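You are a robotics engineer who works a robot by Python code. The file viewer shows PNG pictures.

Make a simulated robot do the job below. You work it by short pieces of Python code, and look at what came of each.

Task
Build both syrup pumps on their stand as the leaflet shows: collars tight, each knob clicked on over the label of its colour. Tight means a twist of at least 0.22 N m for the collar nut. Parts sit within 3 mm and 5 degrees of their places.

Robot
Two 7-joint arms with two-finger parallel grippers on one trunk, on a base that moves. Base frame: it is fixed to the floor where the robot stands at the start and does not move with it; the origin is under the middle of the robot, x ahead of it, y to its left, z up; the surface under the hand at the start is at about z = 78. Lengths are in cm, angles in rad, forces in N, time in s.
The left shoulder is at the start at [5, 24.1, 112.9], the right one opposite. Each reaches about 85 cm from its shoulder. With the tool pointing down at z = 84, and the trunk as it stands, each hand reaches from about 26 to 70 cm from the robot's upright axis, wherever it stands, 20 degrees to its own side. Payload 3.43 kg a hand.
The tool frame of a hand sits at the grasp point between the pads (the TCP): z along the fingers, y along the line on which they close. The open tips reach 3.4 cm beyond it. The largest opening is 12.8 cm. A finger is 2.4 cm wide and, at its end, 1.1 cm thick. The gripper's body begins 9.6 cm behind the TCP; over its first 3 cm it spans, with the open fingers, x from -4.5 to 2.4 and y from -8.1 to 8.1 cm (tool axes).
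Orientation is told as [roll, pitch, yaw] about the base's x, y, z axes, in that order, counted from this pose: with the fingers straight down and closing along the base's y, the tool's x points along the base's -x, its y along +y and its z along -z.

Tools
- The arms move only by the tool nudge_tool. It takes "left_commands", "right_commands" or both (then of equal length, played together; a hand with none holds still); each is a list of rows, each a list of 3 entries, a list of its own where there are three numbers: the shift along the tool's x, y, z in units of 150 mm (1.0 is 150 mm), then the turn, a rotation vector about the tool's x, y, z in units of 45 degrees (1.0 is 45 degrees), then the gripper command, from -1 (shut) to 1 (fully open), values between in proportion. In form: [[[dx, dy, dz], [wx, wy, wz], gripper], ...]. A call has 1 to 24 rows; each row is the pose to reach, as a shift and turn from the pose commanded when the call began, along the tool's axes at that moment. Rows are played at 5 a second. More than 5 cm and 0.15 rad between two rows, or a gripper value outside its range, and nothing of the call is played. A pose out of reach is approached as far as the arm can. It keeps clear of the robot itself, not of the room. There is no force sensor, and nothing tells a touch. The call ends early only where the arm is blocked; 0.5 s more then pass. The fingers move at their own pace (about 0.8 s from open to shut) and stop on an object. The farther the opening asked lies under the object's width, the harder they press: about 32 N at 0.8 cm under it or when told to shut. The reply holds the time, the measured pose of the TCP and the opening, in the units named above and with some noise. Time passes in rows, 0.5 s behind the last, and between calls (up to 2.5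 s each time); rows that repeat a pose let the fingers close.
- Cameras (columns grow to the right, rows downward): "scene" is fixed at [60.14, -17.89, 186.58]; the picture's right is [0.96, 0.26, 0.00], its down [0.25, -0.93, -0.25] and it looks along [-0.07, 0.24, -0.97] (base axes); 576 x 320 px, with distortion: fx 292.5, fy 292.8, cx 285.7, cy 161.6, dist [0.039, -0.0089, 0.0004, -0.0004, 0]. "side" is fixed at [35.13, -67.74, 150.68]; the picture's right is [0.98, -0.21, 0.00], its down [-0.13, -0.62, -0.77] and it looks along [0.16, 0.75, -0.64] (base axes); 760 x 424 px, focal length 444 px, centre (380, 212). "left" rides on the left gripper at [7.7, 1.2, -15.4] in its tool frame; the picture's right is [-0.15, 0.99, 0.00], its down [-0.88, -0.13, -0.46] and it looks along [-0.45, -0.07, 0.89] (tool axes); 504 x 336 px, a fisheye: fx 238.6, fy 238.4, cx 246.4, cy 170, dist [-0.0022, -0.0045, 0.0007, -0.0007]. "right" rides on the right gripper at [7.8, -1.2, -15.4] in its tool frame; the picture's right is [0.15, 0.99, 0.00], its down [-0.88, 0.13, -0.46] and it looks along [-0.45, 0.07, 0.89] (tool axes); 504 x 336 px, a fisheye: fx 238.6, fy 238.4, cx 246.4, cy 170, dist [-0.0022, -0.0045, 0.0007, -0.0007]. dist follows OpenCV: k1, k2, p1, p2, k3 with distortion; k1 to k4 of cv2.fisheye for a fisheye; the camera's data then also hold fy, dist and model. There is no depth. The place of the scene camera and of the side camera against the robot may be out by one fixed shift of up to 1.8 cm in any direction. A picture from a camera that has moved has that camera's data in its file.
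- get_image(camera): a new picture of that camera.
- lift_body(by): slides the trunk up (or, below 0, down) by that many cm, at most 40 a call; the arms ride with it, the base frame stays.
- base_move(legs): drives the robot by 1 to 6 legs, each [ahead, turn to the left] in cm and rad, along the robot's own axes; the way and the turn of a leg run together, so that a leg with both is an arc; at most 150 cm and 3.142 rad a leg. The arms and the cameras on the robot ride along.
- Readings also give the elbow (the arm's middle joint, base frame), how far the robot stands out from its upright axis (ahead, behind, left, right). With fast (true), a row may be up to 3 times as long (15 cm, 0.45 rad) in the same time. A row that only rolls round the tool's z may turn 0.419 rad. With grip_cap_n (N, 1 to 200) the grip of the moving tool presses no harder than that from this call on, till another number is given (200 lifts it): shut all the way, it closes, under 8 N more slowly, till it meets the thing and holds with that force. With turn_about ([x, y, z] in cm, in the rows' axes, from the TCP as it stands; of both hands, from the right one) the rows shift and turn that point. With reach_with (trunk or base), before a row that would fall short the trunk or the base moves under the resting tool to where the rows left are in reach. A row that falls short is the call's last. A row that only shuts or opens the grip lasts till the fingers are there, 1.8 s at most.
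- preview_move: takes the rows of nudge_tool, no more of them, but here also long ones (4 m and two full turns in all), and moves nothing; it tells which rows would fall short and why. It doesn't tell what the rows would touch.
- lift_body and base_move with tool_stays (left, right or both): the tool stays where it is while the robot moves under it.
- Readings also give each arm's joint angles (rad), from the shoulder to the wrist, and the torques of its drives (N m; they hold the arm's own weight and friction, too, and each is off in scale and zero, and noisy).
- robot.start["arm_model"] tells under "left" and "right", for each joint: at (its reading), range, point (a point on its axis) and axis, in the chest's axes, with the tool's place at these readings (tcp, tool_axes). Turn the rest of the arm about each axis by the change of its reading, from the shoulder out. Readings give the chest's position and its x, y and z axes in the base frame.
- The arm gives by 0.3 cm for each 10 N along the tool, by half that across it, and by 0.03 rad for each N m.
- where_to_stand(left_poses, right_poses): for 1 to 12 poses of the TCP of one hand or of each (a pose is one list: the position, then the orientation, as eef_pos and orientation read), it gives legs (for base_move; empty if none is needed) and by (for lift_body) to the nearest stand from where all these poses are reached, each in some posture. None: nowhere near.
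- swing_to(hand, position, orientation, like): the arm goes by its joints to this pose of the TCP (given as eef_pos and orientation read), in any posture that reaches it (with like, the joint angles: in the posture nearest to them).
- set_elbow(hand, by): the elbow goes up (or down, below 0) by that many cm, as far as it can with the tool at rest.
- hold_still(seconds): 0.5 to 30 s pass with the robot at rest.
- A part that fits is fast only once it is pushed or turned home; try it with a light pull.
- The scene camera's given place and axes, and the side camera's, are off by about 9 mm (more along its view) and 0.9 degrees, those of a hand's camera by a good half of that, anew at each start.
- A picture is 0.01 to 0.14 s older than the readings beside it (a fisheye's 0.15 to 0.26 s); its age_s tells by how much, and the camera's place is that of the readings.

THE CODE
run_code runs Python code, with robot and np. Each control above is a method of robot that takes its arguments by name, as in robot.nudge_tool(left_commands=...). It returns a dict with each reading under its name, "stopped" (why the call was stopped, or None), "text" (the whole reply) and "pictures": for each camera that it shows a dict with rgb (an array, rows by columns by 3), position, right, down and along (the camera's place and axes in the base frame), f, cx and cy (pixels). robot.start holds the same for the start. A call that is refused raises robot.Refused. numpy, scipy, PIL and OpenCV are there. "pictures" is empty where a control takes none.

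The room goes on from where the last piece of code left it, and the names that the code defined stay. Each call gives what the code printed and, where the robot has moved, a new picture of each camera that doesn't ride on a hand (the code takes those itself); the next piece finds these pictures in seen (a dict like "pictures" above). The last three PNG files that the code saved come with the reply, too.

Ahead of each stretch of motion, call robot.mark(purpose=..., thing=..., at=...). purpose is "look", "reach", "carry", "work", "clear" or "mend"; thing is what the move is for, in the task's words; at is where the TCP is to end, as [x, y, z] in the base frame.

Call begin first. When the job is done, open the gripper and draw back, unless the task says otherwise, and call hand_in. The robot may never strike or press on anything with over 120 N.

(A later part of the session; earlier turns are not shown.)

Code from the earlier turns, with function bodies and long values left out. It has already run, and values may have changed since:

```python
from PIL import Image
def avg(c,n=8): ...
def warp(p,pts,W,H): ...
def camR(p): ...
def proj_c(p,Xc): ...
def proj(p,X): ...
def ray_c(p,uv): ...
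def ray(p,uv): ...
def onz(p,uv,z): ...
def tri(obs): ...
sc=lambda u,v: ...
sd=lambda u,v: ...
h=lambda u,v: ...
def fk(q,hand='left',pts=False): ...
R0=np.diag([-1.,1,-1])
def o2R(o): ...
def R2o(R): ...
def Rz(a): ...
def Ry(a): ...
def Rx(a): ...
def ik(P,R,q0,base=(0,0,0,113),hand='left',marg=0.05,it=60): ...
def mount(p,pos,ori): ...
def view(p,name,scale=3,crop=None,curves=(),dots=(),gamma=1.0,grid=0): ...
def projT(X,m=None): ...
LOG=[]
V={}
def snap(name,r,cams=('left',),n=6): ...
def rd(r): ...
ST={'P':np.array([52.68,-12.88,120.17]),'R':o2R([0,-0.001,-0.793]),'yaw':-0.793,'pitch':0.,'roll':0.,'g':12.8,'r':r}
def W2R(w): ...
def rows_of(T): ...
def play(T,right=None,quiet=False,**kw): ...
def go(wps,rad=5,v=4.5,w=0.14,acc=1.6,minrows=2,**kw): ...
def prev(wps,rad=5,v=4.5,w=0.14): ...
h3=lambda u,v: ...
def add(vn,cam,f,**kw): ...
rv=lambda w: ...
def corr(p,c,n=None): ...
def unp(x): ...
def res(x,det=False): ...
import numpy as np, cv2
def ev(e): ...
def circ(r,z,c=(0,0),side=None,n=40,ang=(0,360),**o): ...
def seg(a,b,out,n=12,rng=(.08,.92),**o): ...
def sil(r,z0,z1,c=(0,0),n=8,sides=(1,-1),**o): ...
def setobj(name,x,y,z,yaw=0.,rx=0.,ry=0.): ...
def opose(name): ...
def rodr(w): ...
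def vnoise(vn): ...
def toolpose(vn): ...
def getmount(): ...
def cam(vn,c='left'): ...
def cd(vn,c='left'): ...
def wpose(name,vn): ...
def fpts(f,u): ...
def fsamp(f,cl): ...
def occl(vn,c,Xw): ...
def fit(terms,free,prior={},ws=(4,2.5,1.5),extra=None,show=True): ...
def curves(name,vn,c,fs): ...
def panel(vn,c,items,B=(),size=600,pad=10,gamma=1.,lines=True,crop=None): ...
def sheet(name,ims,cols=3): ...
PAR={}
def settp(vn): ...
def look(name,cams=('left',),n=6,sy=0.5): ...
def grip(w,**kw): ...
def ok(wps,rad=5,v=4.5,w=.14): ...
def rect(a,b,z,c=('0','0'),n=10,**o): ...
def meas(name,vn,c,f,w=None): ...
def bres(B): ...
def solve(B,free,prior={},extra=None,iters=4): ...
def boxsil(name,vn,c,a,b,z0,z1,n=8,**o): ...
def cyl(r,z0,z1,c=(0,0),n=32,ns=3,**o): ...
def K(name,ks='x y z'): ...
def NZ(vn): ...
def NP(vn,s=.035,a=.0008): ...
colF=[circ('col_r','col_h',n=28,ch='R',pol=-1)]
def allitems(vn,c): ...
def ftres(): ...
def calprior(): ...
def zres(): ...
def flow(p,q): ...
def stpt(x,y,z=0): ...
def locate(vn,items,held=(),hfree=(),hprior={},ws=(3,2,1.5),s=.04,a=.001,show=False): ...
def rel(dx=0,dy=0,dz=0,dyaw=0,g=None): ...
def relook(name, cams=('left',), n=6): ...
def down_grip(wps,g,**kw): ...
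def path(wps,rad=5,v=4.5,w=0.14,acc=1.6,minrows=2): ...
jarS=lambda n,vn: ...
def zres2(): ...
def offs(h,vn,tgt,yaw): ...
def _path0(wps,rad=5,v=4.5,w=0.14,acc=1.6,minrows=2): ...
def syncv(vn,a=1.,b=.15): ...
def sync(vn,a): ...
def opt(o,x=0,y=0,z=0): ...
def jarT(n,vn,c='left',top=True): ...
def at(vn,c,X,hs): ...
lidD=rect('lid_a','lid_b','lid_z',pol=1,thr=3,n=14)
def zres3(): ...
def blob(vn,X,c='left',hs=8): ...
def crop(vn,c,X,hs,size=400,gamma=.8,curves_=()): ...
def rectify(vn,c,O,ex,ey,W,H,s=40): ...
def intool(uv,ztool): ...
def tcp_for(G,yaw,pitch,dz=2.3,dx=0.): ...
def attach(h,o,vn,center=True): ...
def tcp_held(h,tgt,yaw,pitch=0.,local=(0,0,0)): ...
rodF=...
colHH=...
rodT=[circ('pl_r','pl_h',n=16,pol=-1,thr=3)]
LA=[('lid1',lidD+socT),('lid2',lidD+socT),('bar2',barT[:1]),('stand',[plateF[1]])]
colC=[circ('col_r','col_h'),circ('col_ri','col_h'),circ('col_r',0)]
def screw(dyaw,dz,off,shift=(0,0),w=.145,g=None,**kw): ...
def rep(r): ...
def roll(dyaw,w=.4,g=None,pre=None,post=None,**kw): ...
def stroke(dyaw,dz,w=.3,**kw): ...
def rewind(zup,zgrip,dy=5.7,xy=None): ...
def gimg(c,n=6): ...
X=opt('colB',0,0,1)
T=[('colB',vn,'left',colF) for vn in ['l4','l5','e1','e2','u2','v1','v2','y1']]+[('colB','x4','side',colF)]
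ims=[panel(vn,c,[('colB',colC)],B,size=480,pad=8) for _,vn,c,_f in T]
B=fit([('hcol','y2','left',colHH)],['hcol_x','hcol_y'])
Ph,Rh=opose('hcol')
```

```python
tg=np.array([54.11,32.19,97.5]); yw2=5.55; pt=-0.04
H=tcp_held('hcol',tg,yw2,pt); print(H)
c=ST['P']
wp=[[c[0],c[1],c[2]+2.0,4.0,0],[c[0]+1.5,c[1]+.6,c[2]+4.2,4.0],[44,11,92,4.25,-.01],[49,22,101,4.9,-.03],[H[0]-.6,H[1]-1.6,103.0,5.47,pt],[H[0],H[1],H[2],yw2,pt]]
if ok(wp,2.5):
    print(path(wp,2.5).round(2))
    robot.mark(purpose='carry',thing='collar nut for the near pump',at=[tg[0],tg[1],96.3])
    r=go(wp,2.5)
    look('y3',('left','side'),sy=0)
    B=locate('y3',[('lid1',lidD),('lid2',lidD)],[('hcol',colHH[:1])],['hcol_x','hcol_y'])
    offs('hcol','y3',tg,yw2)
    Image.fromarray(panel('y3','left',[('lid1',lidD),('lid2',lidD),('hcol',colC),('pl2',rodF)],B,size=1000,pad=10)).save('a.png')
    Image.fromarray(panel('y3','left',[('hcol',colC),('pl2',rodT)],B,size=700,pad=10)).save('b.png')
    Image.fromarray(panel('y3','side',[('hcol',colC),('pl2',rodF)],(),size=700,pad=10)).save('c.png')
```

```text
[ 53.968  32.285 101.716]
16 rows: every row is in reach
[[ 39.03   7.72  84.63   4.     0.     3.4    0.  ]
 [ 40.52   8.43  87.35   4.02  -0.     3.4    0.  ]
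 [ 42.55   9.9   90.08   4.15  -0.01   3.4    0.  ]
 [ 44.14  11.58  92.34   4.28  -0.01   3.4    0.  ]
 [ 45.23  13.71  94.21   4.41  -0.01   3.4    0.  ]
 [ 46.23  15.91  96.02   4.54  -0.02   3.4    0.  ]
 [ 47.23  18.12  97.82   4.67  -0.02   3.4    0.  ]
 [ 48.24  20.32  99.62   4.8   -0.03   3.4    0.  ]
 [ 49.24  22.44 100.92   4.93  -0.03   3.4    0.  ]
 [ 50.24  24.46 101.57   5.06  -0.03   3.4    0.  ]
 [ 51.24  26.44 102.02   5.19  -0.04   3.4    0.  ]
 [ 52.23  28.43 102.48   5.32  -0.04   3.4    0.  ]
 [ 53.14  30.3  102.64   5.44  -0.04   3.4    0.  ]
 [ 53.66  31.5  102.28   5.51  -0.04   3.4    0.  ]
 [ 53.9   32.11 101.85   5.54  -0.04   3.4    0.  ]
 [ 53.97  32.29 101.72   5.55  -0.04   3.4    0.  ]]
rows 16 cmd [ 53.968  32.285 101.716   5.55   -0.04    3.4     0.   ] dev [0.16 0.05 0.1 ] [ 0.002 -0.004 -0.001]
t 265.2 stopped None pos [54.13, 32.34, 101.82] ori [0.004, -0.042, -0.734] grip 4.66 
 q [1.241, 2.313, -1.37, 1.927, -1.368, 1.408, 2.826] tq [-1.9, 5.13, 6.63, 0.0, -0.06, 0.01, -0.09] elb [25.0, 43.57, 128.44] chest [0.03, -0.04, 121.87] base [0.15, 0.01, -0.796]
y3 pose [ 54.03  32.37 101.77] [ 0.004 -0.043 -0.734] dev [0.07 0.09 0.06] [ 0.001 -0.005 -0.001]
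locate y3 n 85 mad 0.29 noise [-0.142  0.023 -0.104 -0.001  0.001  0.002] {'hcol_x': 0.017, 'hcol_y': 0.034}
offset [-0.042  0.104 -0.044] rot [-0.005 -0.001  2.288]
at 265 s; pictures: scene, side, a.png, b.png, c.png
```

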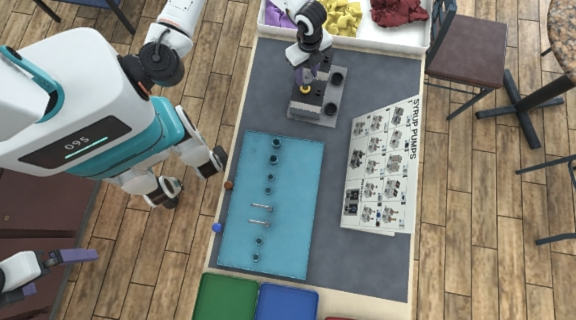

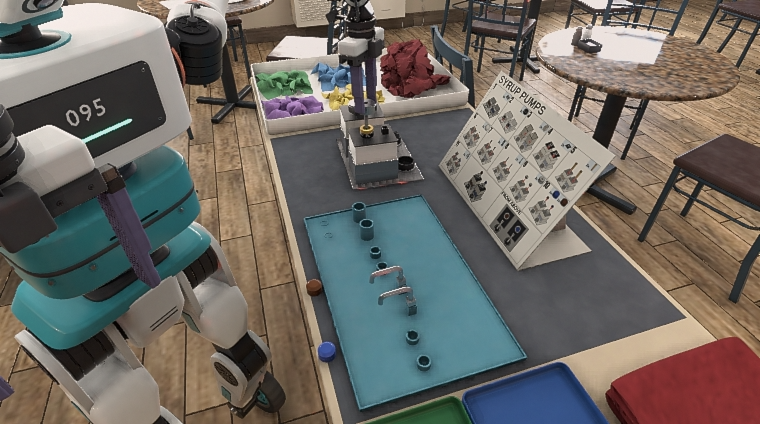

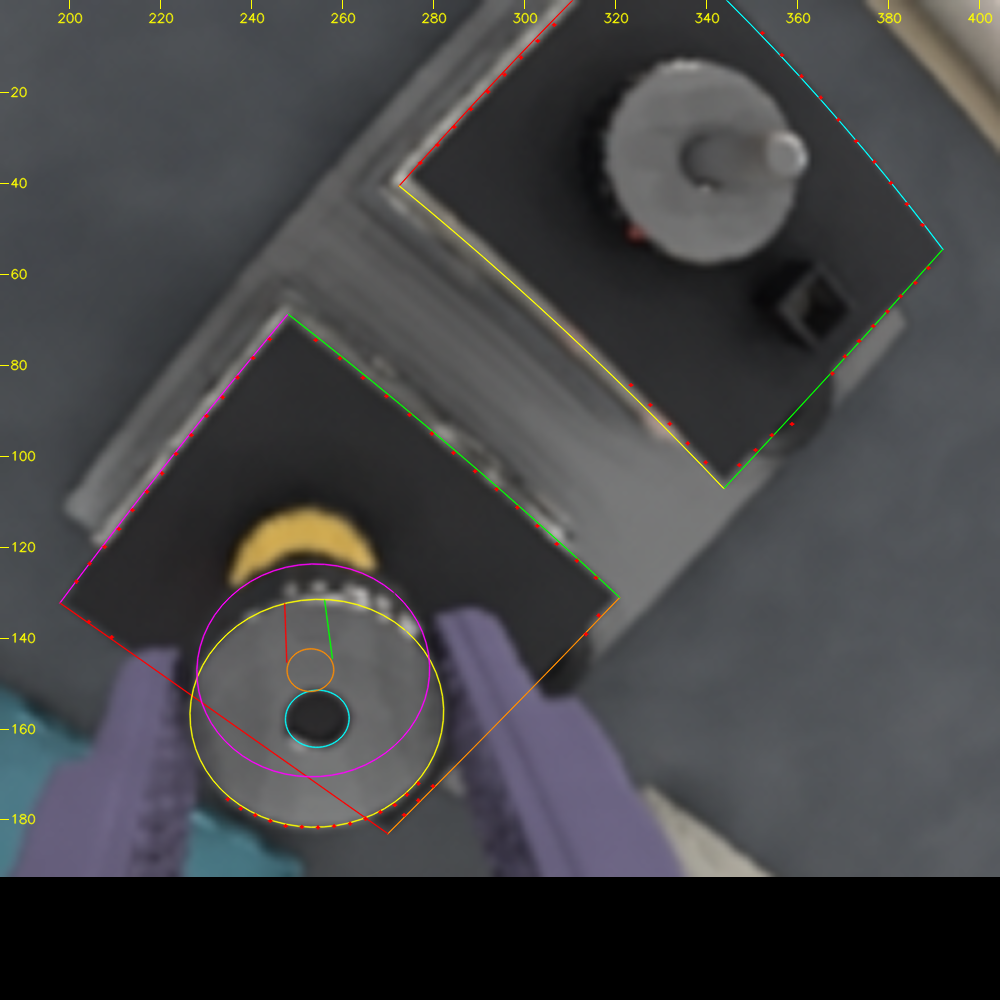

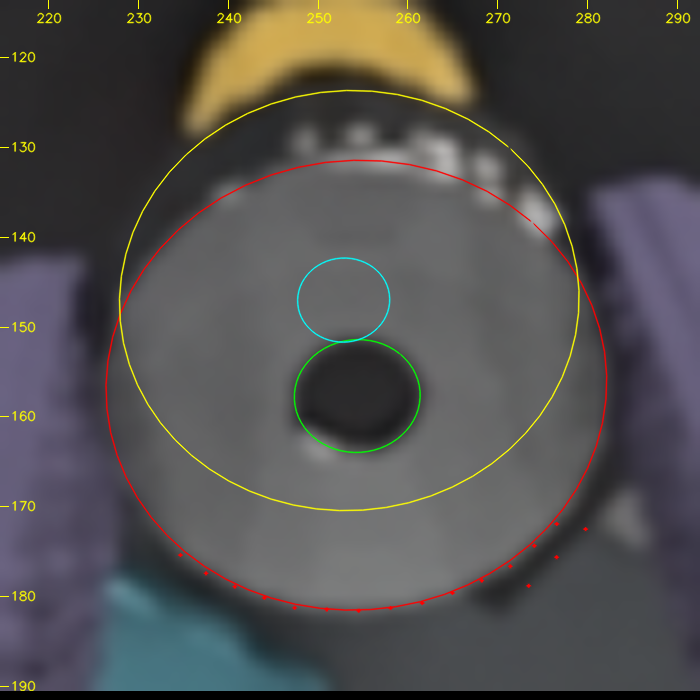

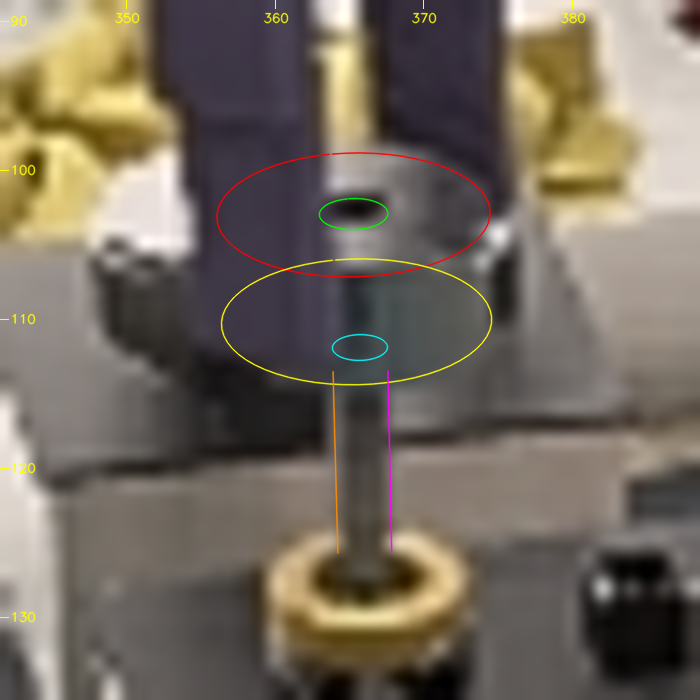

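```python
X=opt('pl2',0,0,'pl_h'); good=[]
for vn in ['w3','w4','w5','w6','w7','w8','w9','x1','x2','x3','x4','z0','x5']:
    p=cd(vn,'left'); uv=proj(p,X)[0]; d=np.linalg.norm(p['position']-X)
    if 30<uv[0]<470 and 8<uv[1]<230: good.append(vn); print(vn,uv.round(0),round(d,1),p['position'].round(0))
for vn in good: locate(vn,[('lid2',lidD),('stand',LA[-1][1])])
T=[('pl2',vn,'left',[circ('pl_r','pl_h',side='far',n=24,pol=-1,thr=3)]) for vn in good]
B=fit(T,['pl2_x','pl2_y','pl2_z'])
sheet('a.png',[panel(vn,'left',[('pl2',rodT)],B,size=400,pad=8) for vn in good],4)
print(opt('pl2',0,0,'pl_h'))
```

```text
w3 [144. 202.] 27.4 [ 47.  49. 117.]
w4 [134. 220.] 25.3 [ 46.  49. 114.]
w7 [387.  31.] 17.4 [ 59.  40. 112.]
w8 [ 82. 154.] 20.3 [ 46.  44. 112.]
x1 [424. 153.] 20.9 [ 62.  45. 111.]
x2 [ 79. 155.] 19.9 [ 46.  44. 111.]
x3 [426. 155.] 20.7 [ 62.  45. 111.]
x4 [ 77. 155.] 19.6 [ 46.  44. 111.]
z0 [ 77. 155.] 19.6 [ 46.  44. 111.]
x5 [426. 157.] 20.4 [ 62.  45. 111.]
locate w3 n 46 mad 0.51 noise [-0.102  0.    -0.049  0.001 -0.001 -0.002] {}
locate w4 n 46 mad 0.32 noise [-0.014 -0.074  0.003 -0.    -0.002 -0.001] {}
locate w7 n 40 mad 0.53 noise [ 0.162  0.037 -0.041  0.    -0.001  0.003] {}
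locate w8 n 22 mad 1.17 noise [-0.004  0.034 -0.06   0.001  0.     0.   ] {}
locate x1 n 29 mad 1.26 noise [-0.024  0.044 -0.065  0.001  0.     0.   ] {}
locate x2 n 36 mad 1.11 noise [ 0.174  0.07   0.01   0.001 -0.001  0.002] {}
locate x3 n 28 mad 1.00 noise [ 0.018  0.025 -0.051  0.001  0.     0.001] {}
locate x4 n 71 mad 0.30 noise [-0.115 -0.018 -0.151  0.001 -0.001 -0.002] {}
locate z0 n 71 mad 0.30 noise [-0.127 -0.018 -0.159  0.001 -0.001 -0.002] {}
locate x5 n 57 mad 0.20 noise [-0.016  0.085 -0.077  0.001  0.    -0.   ] {}
n 66 mad 0.69 pl2_x=53.966(0.008) pl2_y=32.302(0.013) pl2_z=88.626(0.015)
[53.966 32.302 96.938]
at 265 s; pictures: a.png
```

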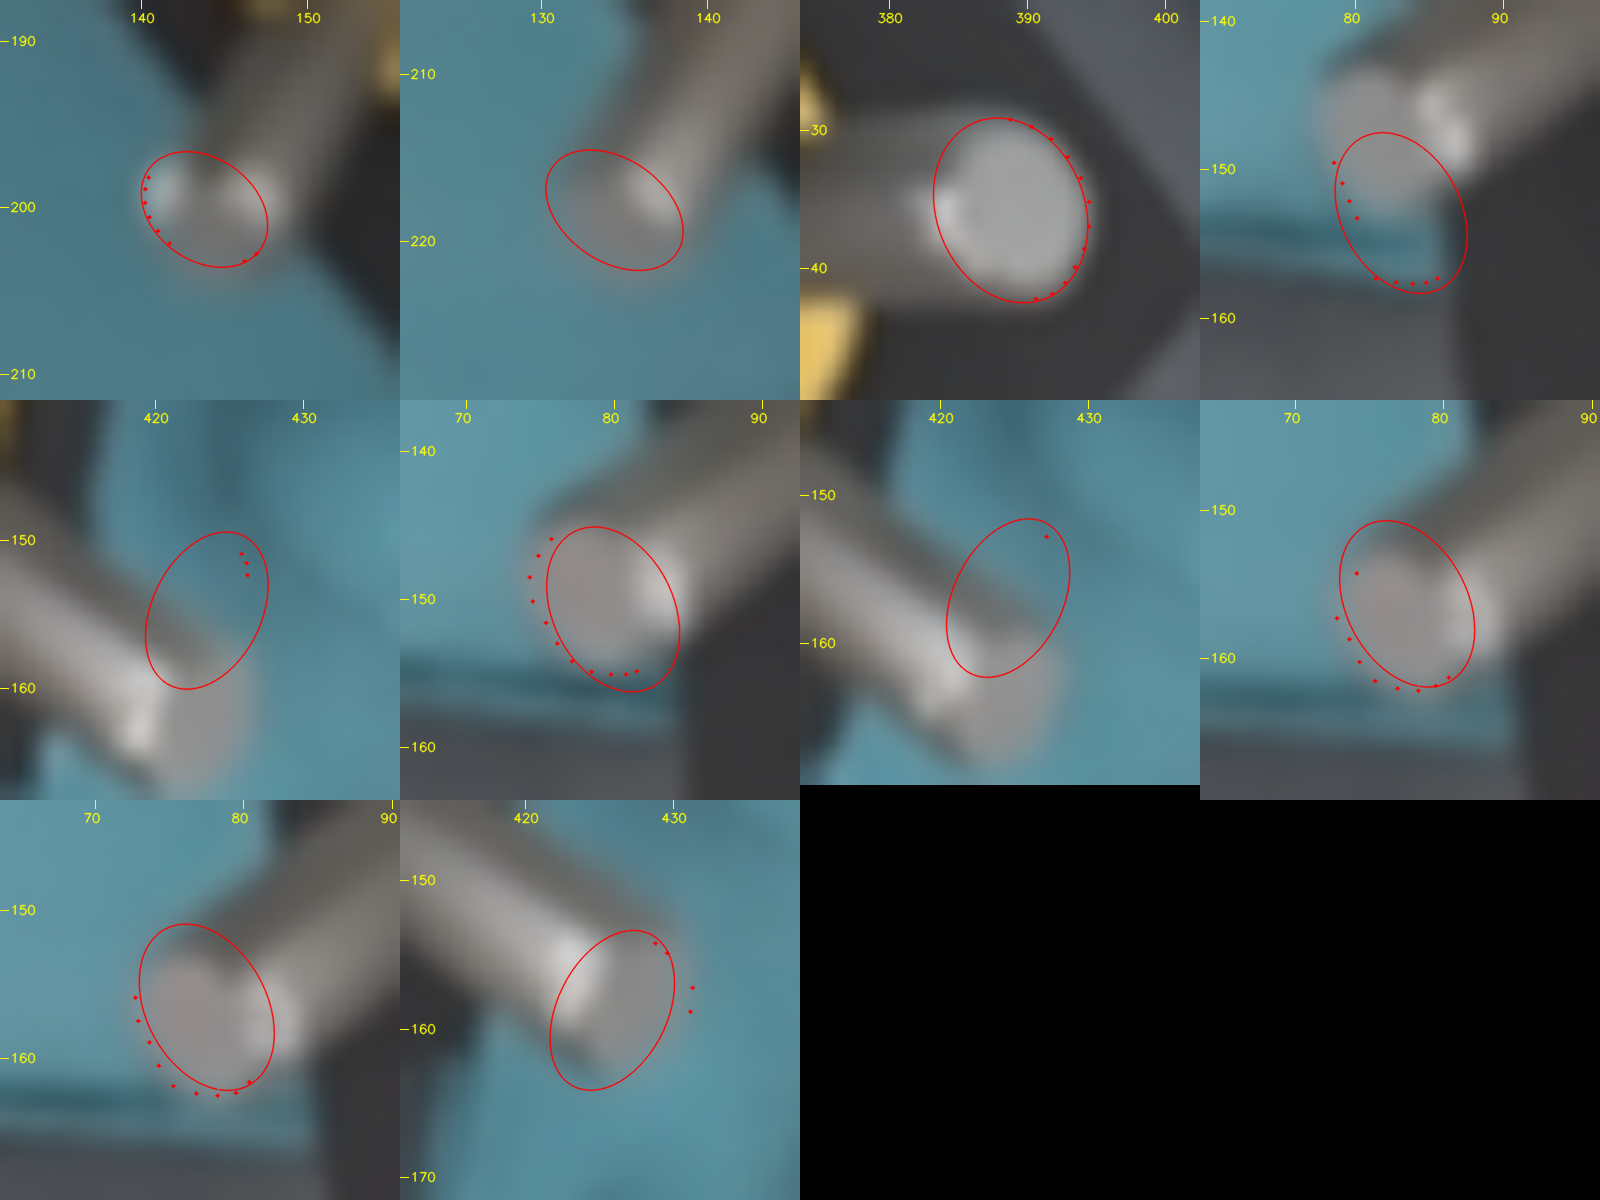

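```python
good=['w3','w4','w7','x4','z0','x5']
obs=[(cd('w3'),(143.9,201.3)),(cd('w4'),(135,219)),(cd('w7'),(389.5,35.7)),(cd('x4'),(77.3,157.3)),(cd('z0'),(77.4,158)),(cd('x5'),(427.2,157.2))]
X,e=tri(obs); print(X,e)
setobj('pl2',X[0],X[1],X[2]-PAR['pl_h'])
T=[('pl2',vn,'left',[sil('pl_r',5.5,'pl_h-.2',n=6,thr=3)]) for vn in good]+[('pl2',vn,'side',[sil('pl_r',5.5,'pl_h-.4',n=6,thr=3)]) for vn in ['x4','y1']]
B=fit(T,['pl2_x','pl2_y','pl2_rx','pl2_ry'],ws=(2,1.5,1.5))
print(opt('pl2',0,0,'pl_h'),opt('pl2',0,0,4))
sheet('a.png',[panel(vn,c,[('pl2',rodF)],B,size=450,pad=8) for _,vn,c,_f in T],4)
```

```text
[54.054 32.297 96.998] [array([ 0.1, -0.3]), array([-0.4,  0.2]), array([-0.9, -1. ]), array([-0.2,  0.4]), array([-0.3, -0.1]), array([-0.6,  0.8])]
n 79 mad 0.35 pl2_x=54.155(0.057) pl2_y=32.465(0.096) pl2_rx=0.026(0.014) pl2_ry=-0.018(0.008)
[54.009 32.248 96.994] [54.085 32.36  92.684]
at 265 s; pictures: a.png
```

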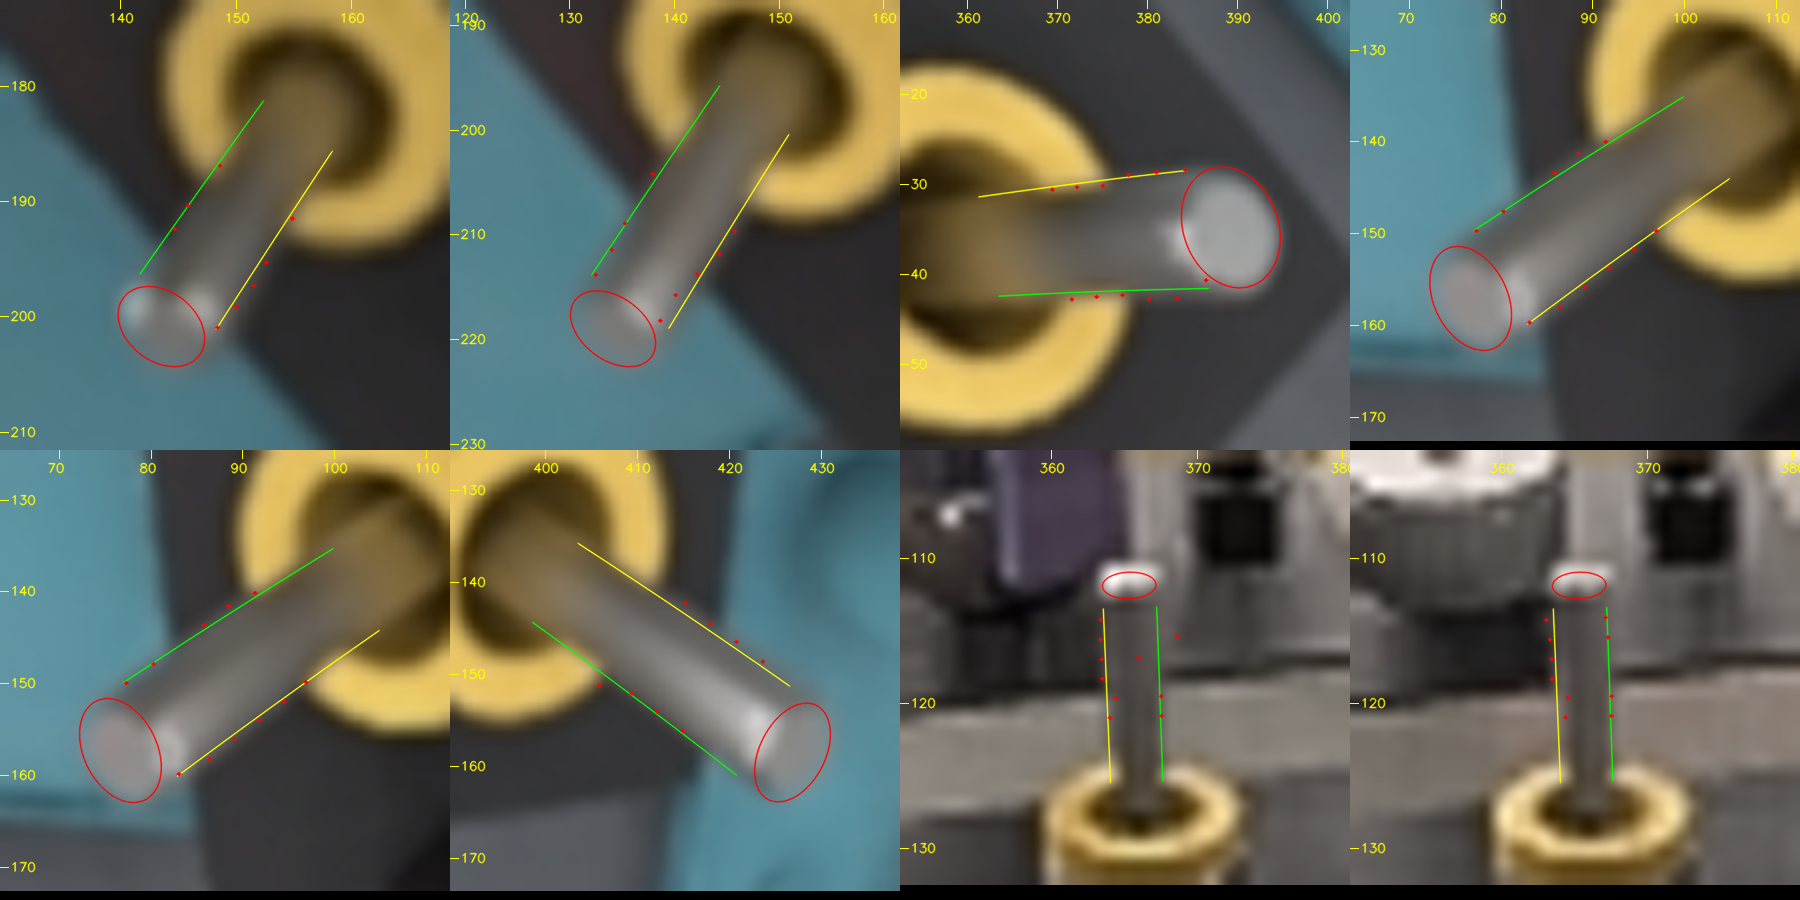

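```python
r=go([rel(-.03,-.02,-3.1)],v=1.0)
dz=r['left_eef_pos'][2]-ST['P'][2]
look('y4',('left',),sy=0)
B=locate('y4',[('lid1',lidD),('lid2',lidD)],[('hcol',colHH[:1])],['hcol_x','hcol_y'])
o,w=offs('hcol','y4',np.array([54.11,32.2,94.4]),yw2)
Image.fromarray(panel('y4','left',[('hcol',colC),('pl2',rodT)],B,size=700,pad=20)).save('b.png')
```

```text
rows 7 cmd [53.938 32.265 98.616  5.55  -0.04   3.4    0.   ] dev [ 0.09  0.06 -0.01] [ 0.002 -0.004 -0.001]
t 266.9 stopped None pos [54.03, 32.33, 98.61] ori [0.004, -0.042, -0.734] grip 4.66 
 q [1.258, 2.293, -1.47, 1.934, -1.415, 1.33, 2.836] tq [-2.61, 4.54, 6.44, 0.44, -0.07, -0.07, -0.07] elb [25.42, 43.43, 127.85] chest [-0.02, 0.07, 121.81] base [0.15, 0.01, -0.796]
y4 pose [54.03 32.29 98.59] [ 0.003 -0.043 -0.734] dev [ 0.09  0.02 -0.02] [ 0.    -0.005 -0.   ]
locate y4 n 85 mad 0.33 noise [-0.108  0.045  0.022 -0.001  0.     0.001] {'hcol_x': 0.018, 'hcol_y': 0.022}
offset [-0.021  0.025  0.   ] rot [-0.006 -0.002  2.287]
at 267 s; pictures: scene, side, b.png
```

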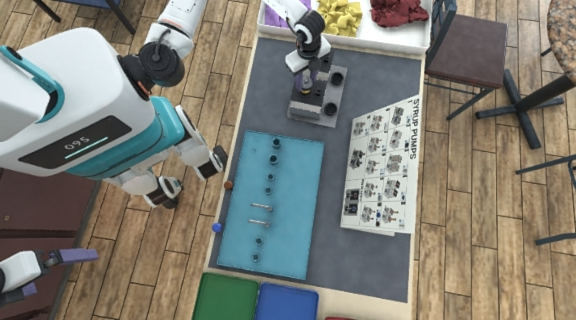

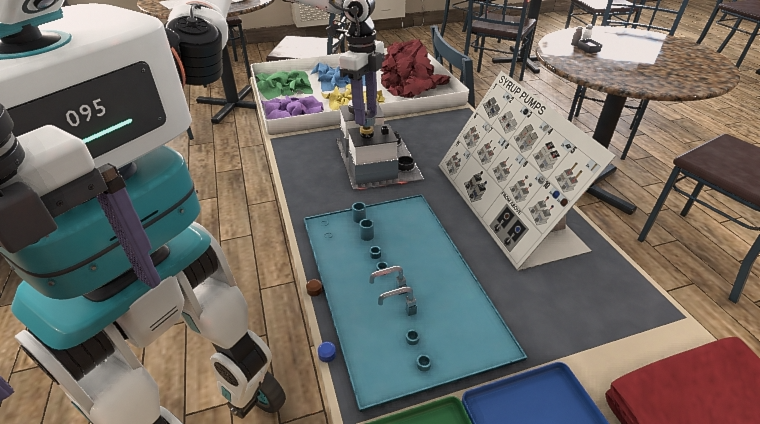

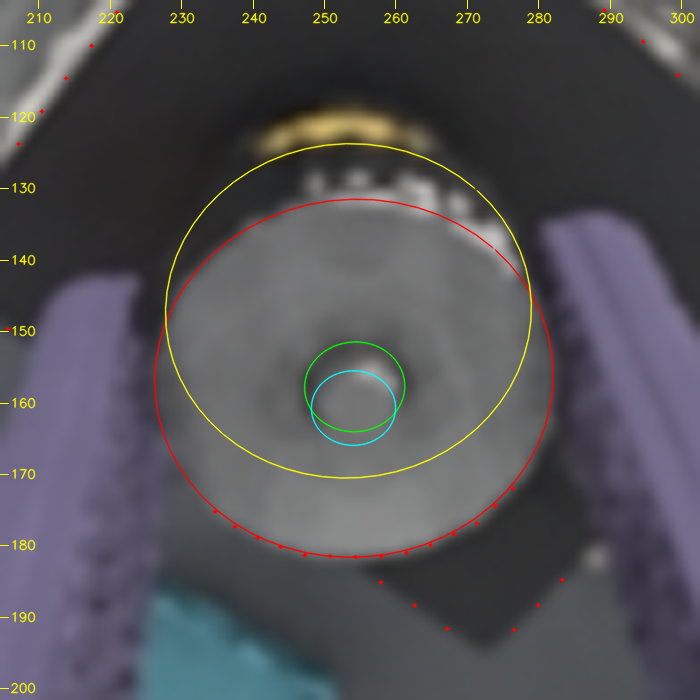

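```python
r=go([rel(.01,-.02,-2.62)],v=1.0)
look('y5',('left',),sy=0)
B=locate('y5',[('lid1',lidD),('lid2',lidD)],[('hcol',colHH[:1])],['hcol_x','hcol_y'])
o,w=offs('hcol','y5',np.array([54.11,32.2,92.05]),yw2)
Image.fromarray(panel('y5','left',[('hcol',colC),('pl2',rodT)],B,size=700,pad=20)).save('b.png')
def cscrew(dyaw,dz,A,w=.145,**kw):
    n=max(2,int(np.ceil(abs(dyaw)/w))); T=[]; Ph=opose('hcol')[0]
    off=lambda y:(o2R([0,ST['pitch'],y])@R0@Ph)[:2]
    A0=ST['P'][:2]+off(ST['yaw'])
    for x in np.arange(1,n+1)/n:
        y=ST['yaw']+dyaw*x; p=A0+(np.array(A)-A0)*min(1,3*x)-off(y)
        T.append([p[0],p[1],ST['P'][2]+dz*x,y,ST['pitch'],ST['g'],0])
    r=play(T,quiet=True,**kw); rep(r); return r
print(ST['P'][:2]+(o2R([0,ST['pitch'],ST['yaw']])@R0@opose('hcol')[0])[:2])
```

```text
rows 6 cmd [53.948 32.245 95.996  5.55  -0.04   3.4    0.   ] dev [ 0.12 -0.04  0.25] [ 0.    -0.004 -0.001]
t 268.4 stopped None pos [54.07, 32.21, 96.25] ori [0.003, -0.043, -0.734] grip 4.66 
 q [1.255, 2.274, -1.545, 1.929, -1.443, 1.253, 2.841] tq [-2.71, 4.23, 4.19, 1.07, 0.13, 0.1, -0.05] elb [26.3, 43.56, 127.78] chest [-0.05, 0.06, 121.82] base [0.15, 0.01, -0.796]
y5 pose [54.11 32.22 96.2 ] [ 0.004 -0.045 -0.734] dev [ 0.17 -0.02  0.2 ] [-0.    -0.007 -0.   ]
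locate y5 n 88 mad 0.28 noise [-0.135  0.075 -0.09  -0.002  0.001  0.001] {'hcol_x': 0.025, 'hcol_y': 0.032}
offset [ 0.059 -0.014 -0.154] rot [-0.008 -0.001  2.287]
[54.114 32.139]
at 268 s; pictures: scene, side, b.png
```

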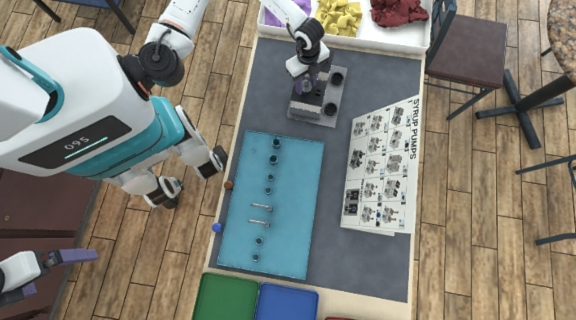

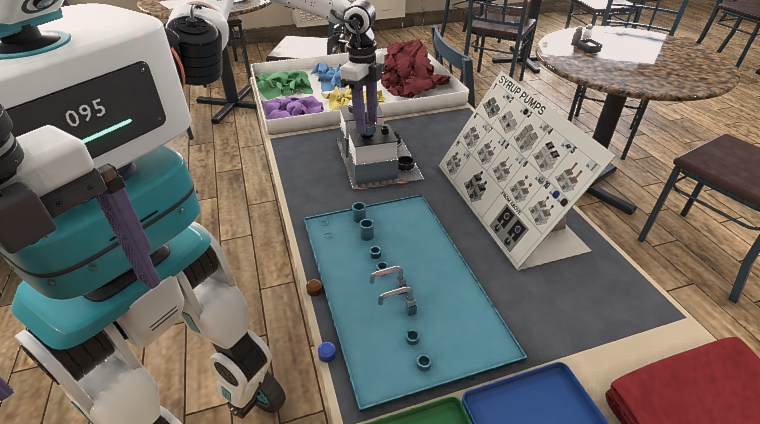

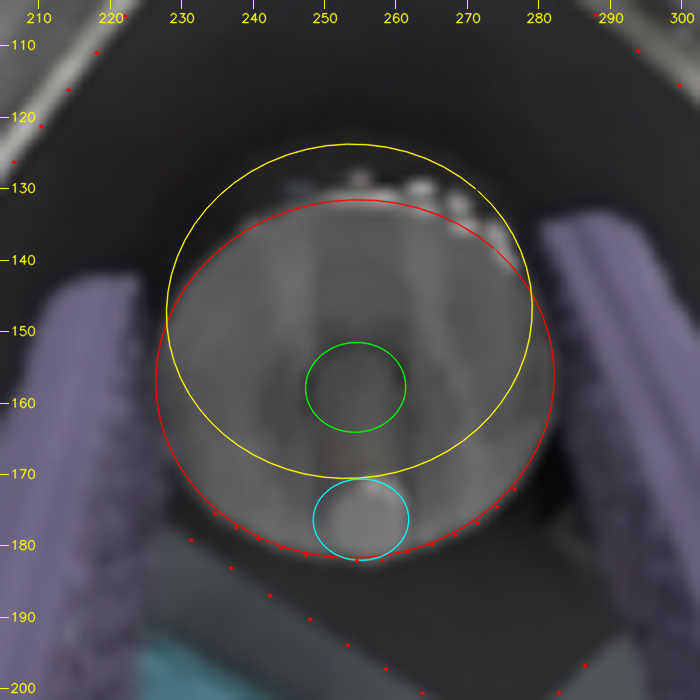

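```python
robot.mark(purpose='work',thing='collar nut of the near pump: screw it tight',at=[54.11,32.2,95.1])
A=[54.12,32.19]
r=cscrew(-2.8,-0.10,A)
if abs(r['left_joint torques'][6])<0.28 and not r['stopped']:
    r=cscrew(-2.8,-0.13,A)
look('y6',('left','side'),sy=0)
view(V['y6']['left'],'a.png',scale=2.5,gamma=.8)
a=view(V['y1']['side'],None,6,(325,95,435,200)); b=view(V['y6']['side'],None,6,(325,95,435,200))
d=view(np.clip(128+2*(V['y6']['side']['rgb'].astype(float)-V['y1']['side']['rgb']),0,255),None,6,(325,95,435,200))
Image.fromarray(np.hstack([a,b,d])).save('b.png')
```

```text
yaw 2.750 q7 0.07 z 96.07 cmd 95.90 dev [0.06 0.08 0.17] [-0.     0.002 -0.003] tq [-1.54, 1.78, 5.94, 1.54, 0.23, -0.44, -0.15] grip 4.66 
yaw -0.050 q7 -2.72 z 95.91 cmd 95.77 dev [0.09 0.   0.14] [ 0.002 -0.001 -0.004] tq [-2.95, 2.61, 5.63, 1.04, 0.16, -0.19, -0.16] grip 4.66 
y6 pose [54.02 32.22 95.92] [ 0.002 -0.042 -0.054] dev [0.09 0.05 0.16] [ 0.001 -0.002 -0.004]
at 277 s; pictures: scene, side, a.png, b.png
```

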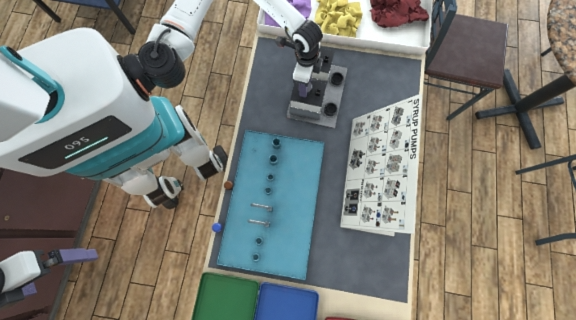

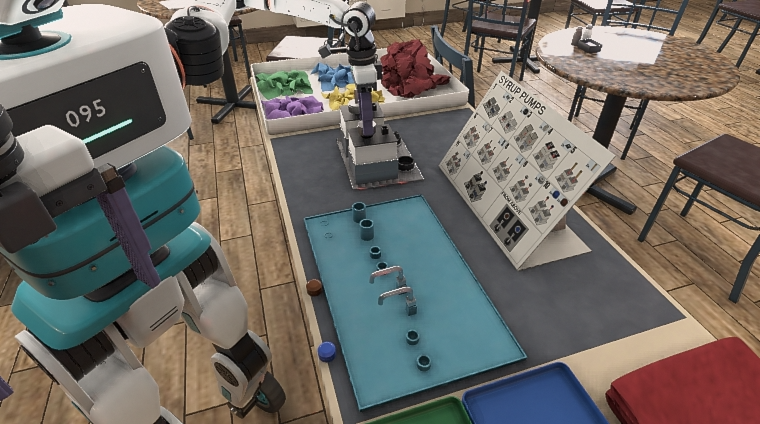

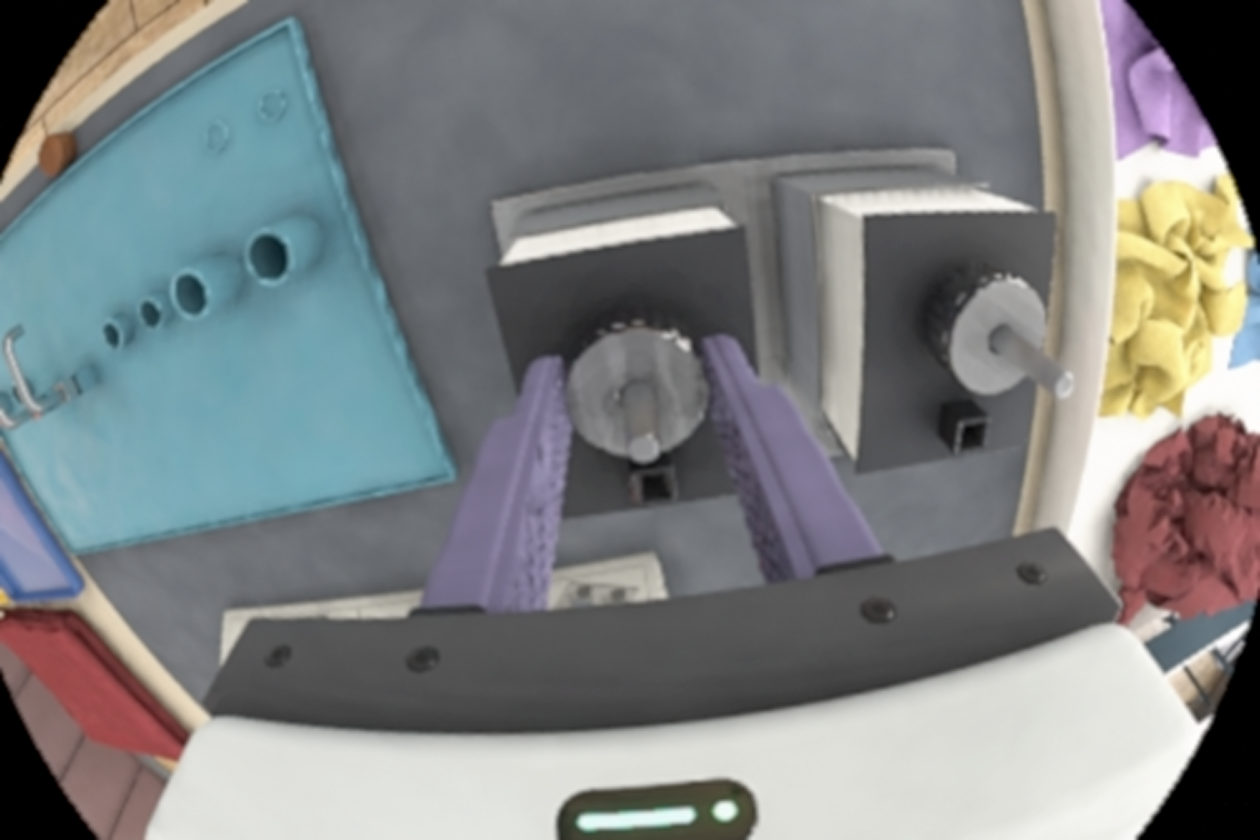

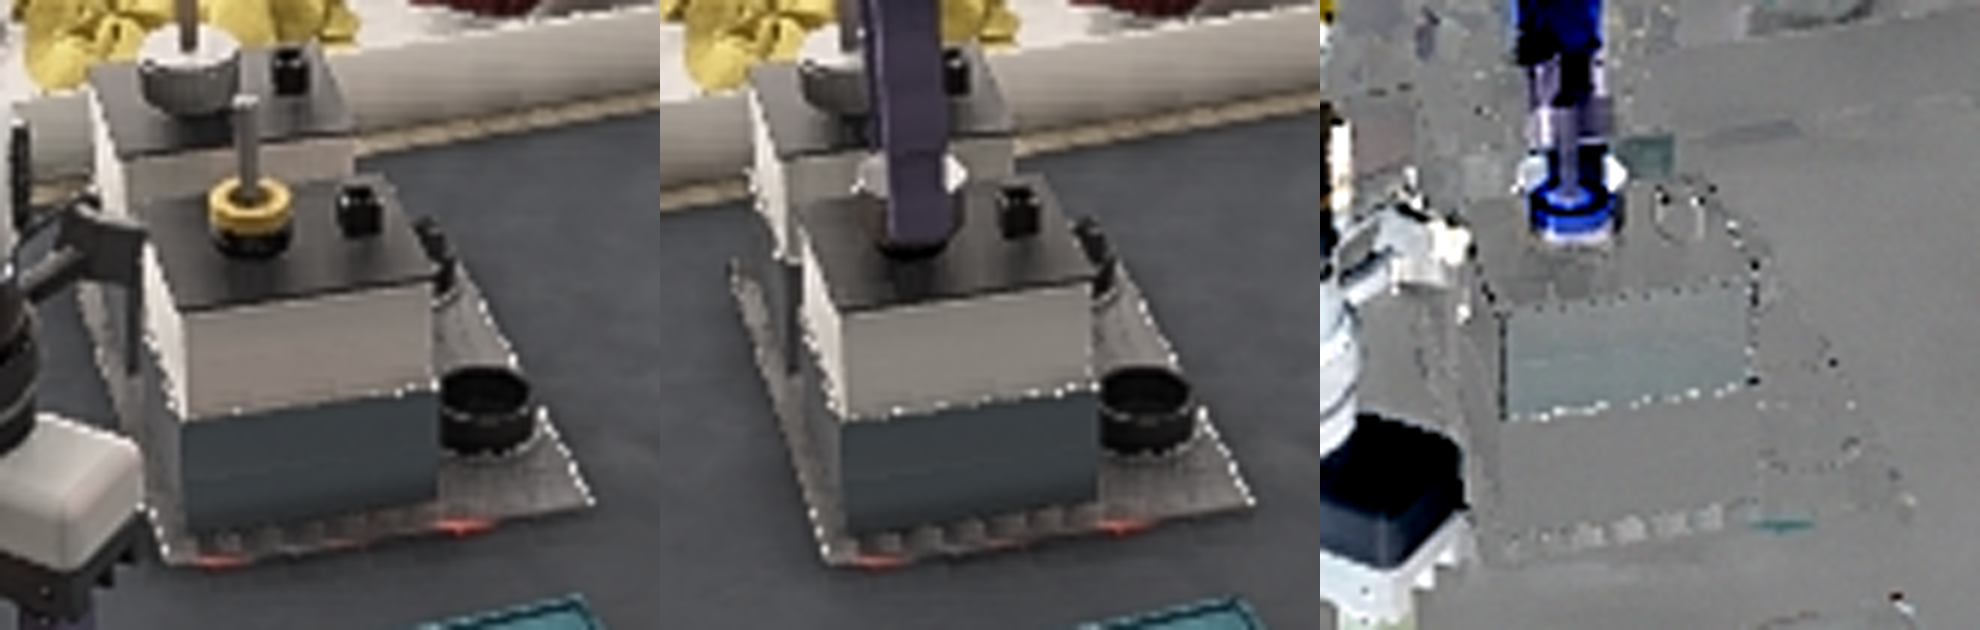

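```python
c=ST['P']; y=ST['yaw']; z0=ST['r']['left_eef_pos'][2]-.1
r=play([[c[0],c[1],z0,y,ST['pitch'],5.7,0],[c[0],c[1],z0,y,ST['pitch'],5.7,0],[A[0],A[1],96.0,y,0,5.7,0]],quiet=True); rep(r)
r=roll(5.6,post=[(95.75-96.0,5.7),(0,3.4)])
r=stroke(-5.65,-0.24)
if abs(r['left_joint torques'][6])<0.25 and not r['stopped']:
    r=rewind(95.95,95.5,dy=5.65)
    r=stroke(-2.85,-0.14)
    if abs(r['left_joint torques'][6])<0.25 and not r['stopped']:
        r=stroke(-2.8,-0.14)
look('y7',('left','side'),sy=0)
view(V['y7']['left'],'a.png',scale=2.5,gamma=.8)
def sdiff(k0,k1,name='b.png',cr=(325,85,435,200)):
    a=view(V[k0]['side'],None,6,cr); b=view(V[k1]['side'],None,6,cr)
    d=view(np.clip(128+2*(V[k1]['side']['rgb'].astype(float)-V[k0]['side']['rgb']),0,255),None,6,cr)
    Image.fromarray(np.hstack([a,b,d])).save(name)
sdiff('y6','y7')
```

```text
yaw -0.050 q7 -2.73 z 96.01 cmd 96.00 dev [0.11 0.04 0.01] [-0.002 -0.006 -0.001] tq [-2.3, 3.56, 6.35, 0.71, -0.08, 0.02, -0.03] grip 5.73 
yaw 5.550 q7 2.86 z 95.86 cmd 95.75 dev [0.04 0.05 0.11] [ 0.002  0.002 -0.001] tq [-1.73, 5.21, 5.96, 0.48, -0.03, 0.04, -0.1] grip 4.58 
yaw -0.100 q7 -2.77 z 95.56 cmd 95.51 dev [ 0.15 -0.06  0.05] [-0.001  0.005  0.003] tq [-1.95, 2.25, 7.28, 1.36, 0.12, -0.18, -0.05] grip 4.6 
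yaw 5.550 q7 2.87 z 95.71 cmd 95.50 dev [-0.03  0.08  0.21] [0.003 0.    0.001] tq [-1.45, 5.5, 6.04, 0.28, 0.02, 0.02, -0.05] grip 4.54 
yaw 2.700 q7 0.01 z 95.53 cmd 95.36 dev [0.12 0.02 0.17] [-0.001 -0.    -0.004] tq [-2.64, 4.87, 5.26, 0.54, -0.2, 0.18, -0.17] grip 4.54 
yaw -0.100 q7 -2.78 z 95.42 cmd 95.22 dev [0.  0.2 0.2] [ 0.001  0.001 -0.005] tq [-2.45, 2.86, 5.76, 0.81, 0.1, 0.0, -0.15] grip 4.54 
y7 pose [54.17 32.36 95.36] [ 0.002  0.002 -0.104] dev [0.05 0.17 0.14] [ 0.002  0.002 -0.004]
at 299 s; pictures: scene, side, a.png, b.png
```

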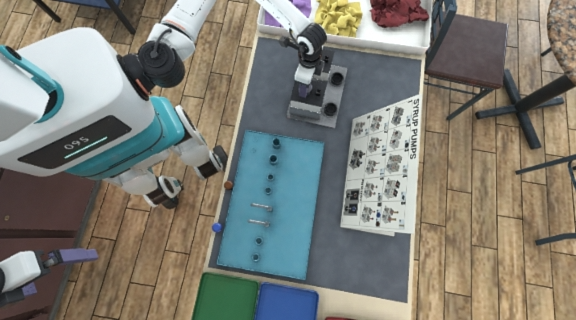

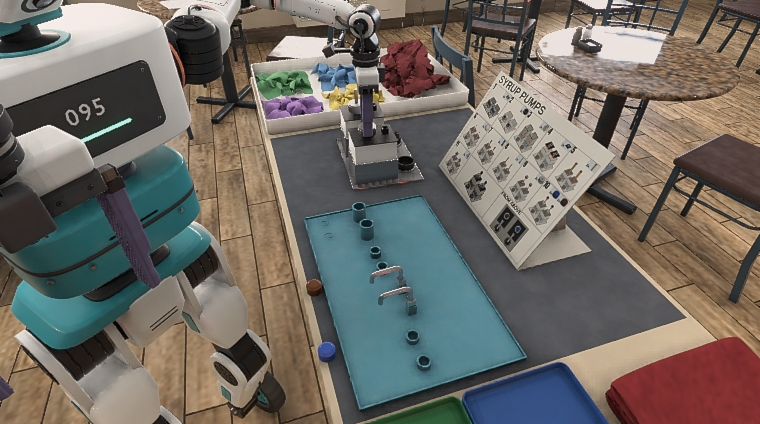

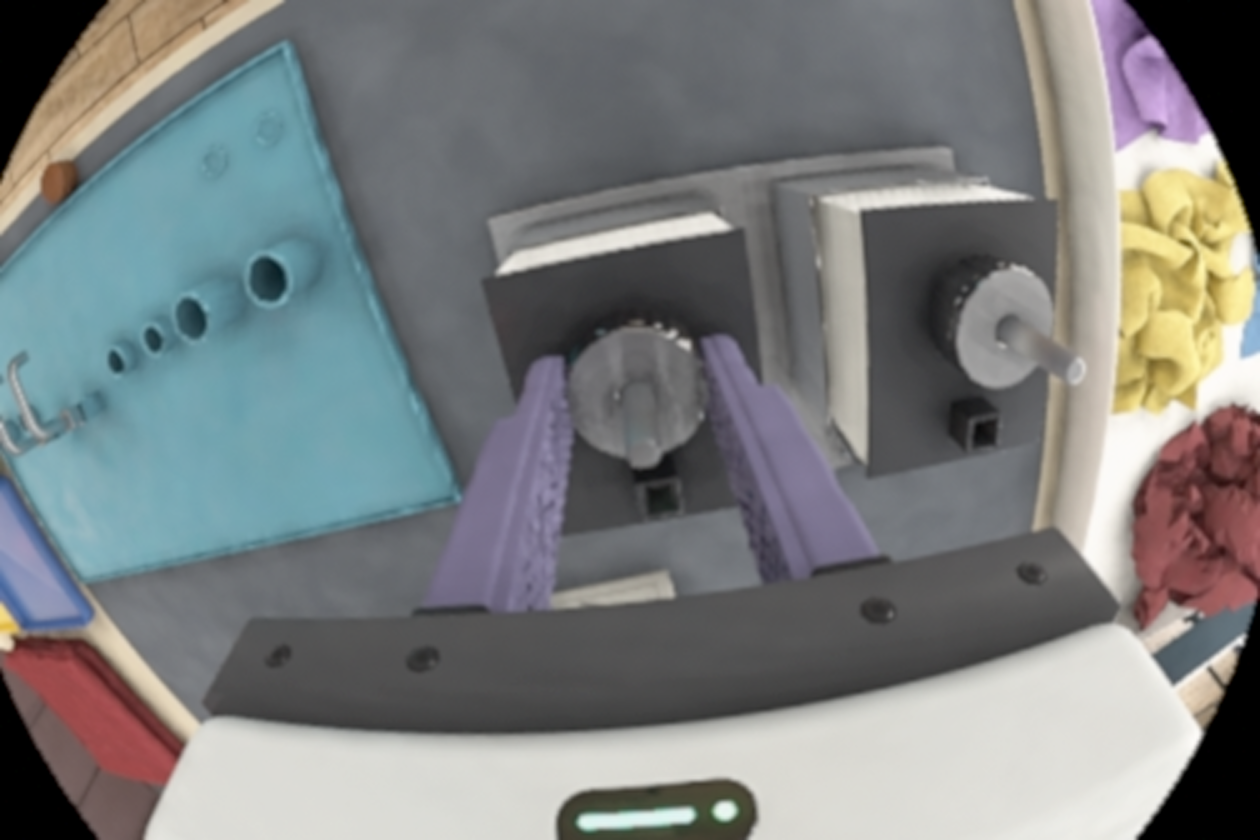

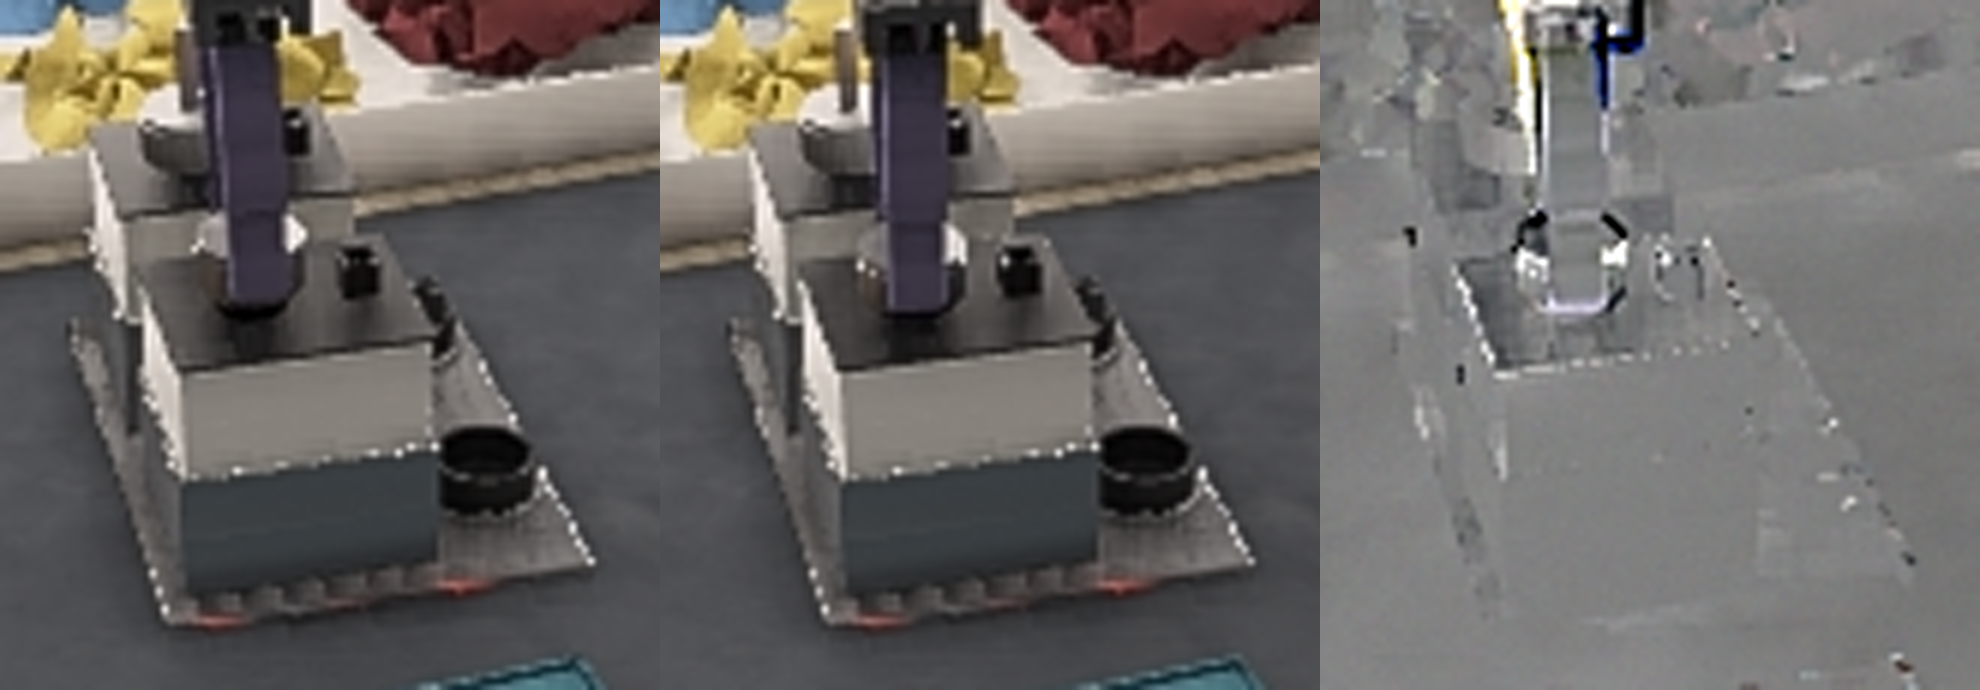

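```python
r=rewind(95.9,95.22,dy=5.65)
r=stroke(-2.85,-0.14)
for i in range(3):
    if r['left_joint torques'][6]<-0.26 or r['stopped']: break
    r=stroke(-0.8,-0.04,w=.2)
look('y8',('left','side'),sy=0)
view(V['y8']['left'],'a.png',scale=2.5,gamma=.8)
sdiff('y7','y8')
```

```text
yaw 5.550 q7 2.86 z 95.29 cmd 95.22 dev [-0.03  0.11  0.07] [-0.001 -0.001  0.003] tq [-1.42, 5.82, 5.72, -0.01, -0.03, -0.03, -0.08] grip 4.57 
yaw 2.700 q7 0.03 z 95.20 cmd 95.08 dev [0.07 0.17 0.12] [0.006 0.002 0.011] tq [-0.92, 2.95, 7.19, 1.21, 0.44, -0.35, -0.24] grip 4.66 
yaw 1.900 q7 -0.77 z 95.10 cmd 95.04 dev [0.19 0.02 0.06] [ 0.001 -0.003  0.006] tq [-2.49, 2.62, 5.92, 1.38, 0.37, 0.6, -0.27] grip 4.56 
y8 pose [54.25 32.22 95.12] [-0.003  0.     1.907] dev [0.13 0.03 0.08] [ 0.001 -0.003  0.007]
at 309 s; pictures: scene, side, a.png, b.png
```

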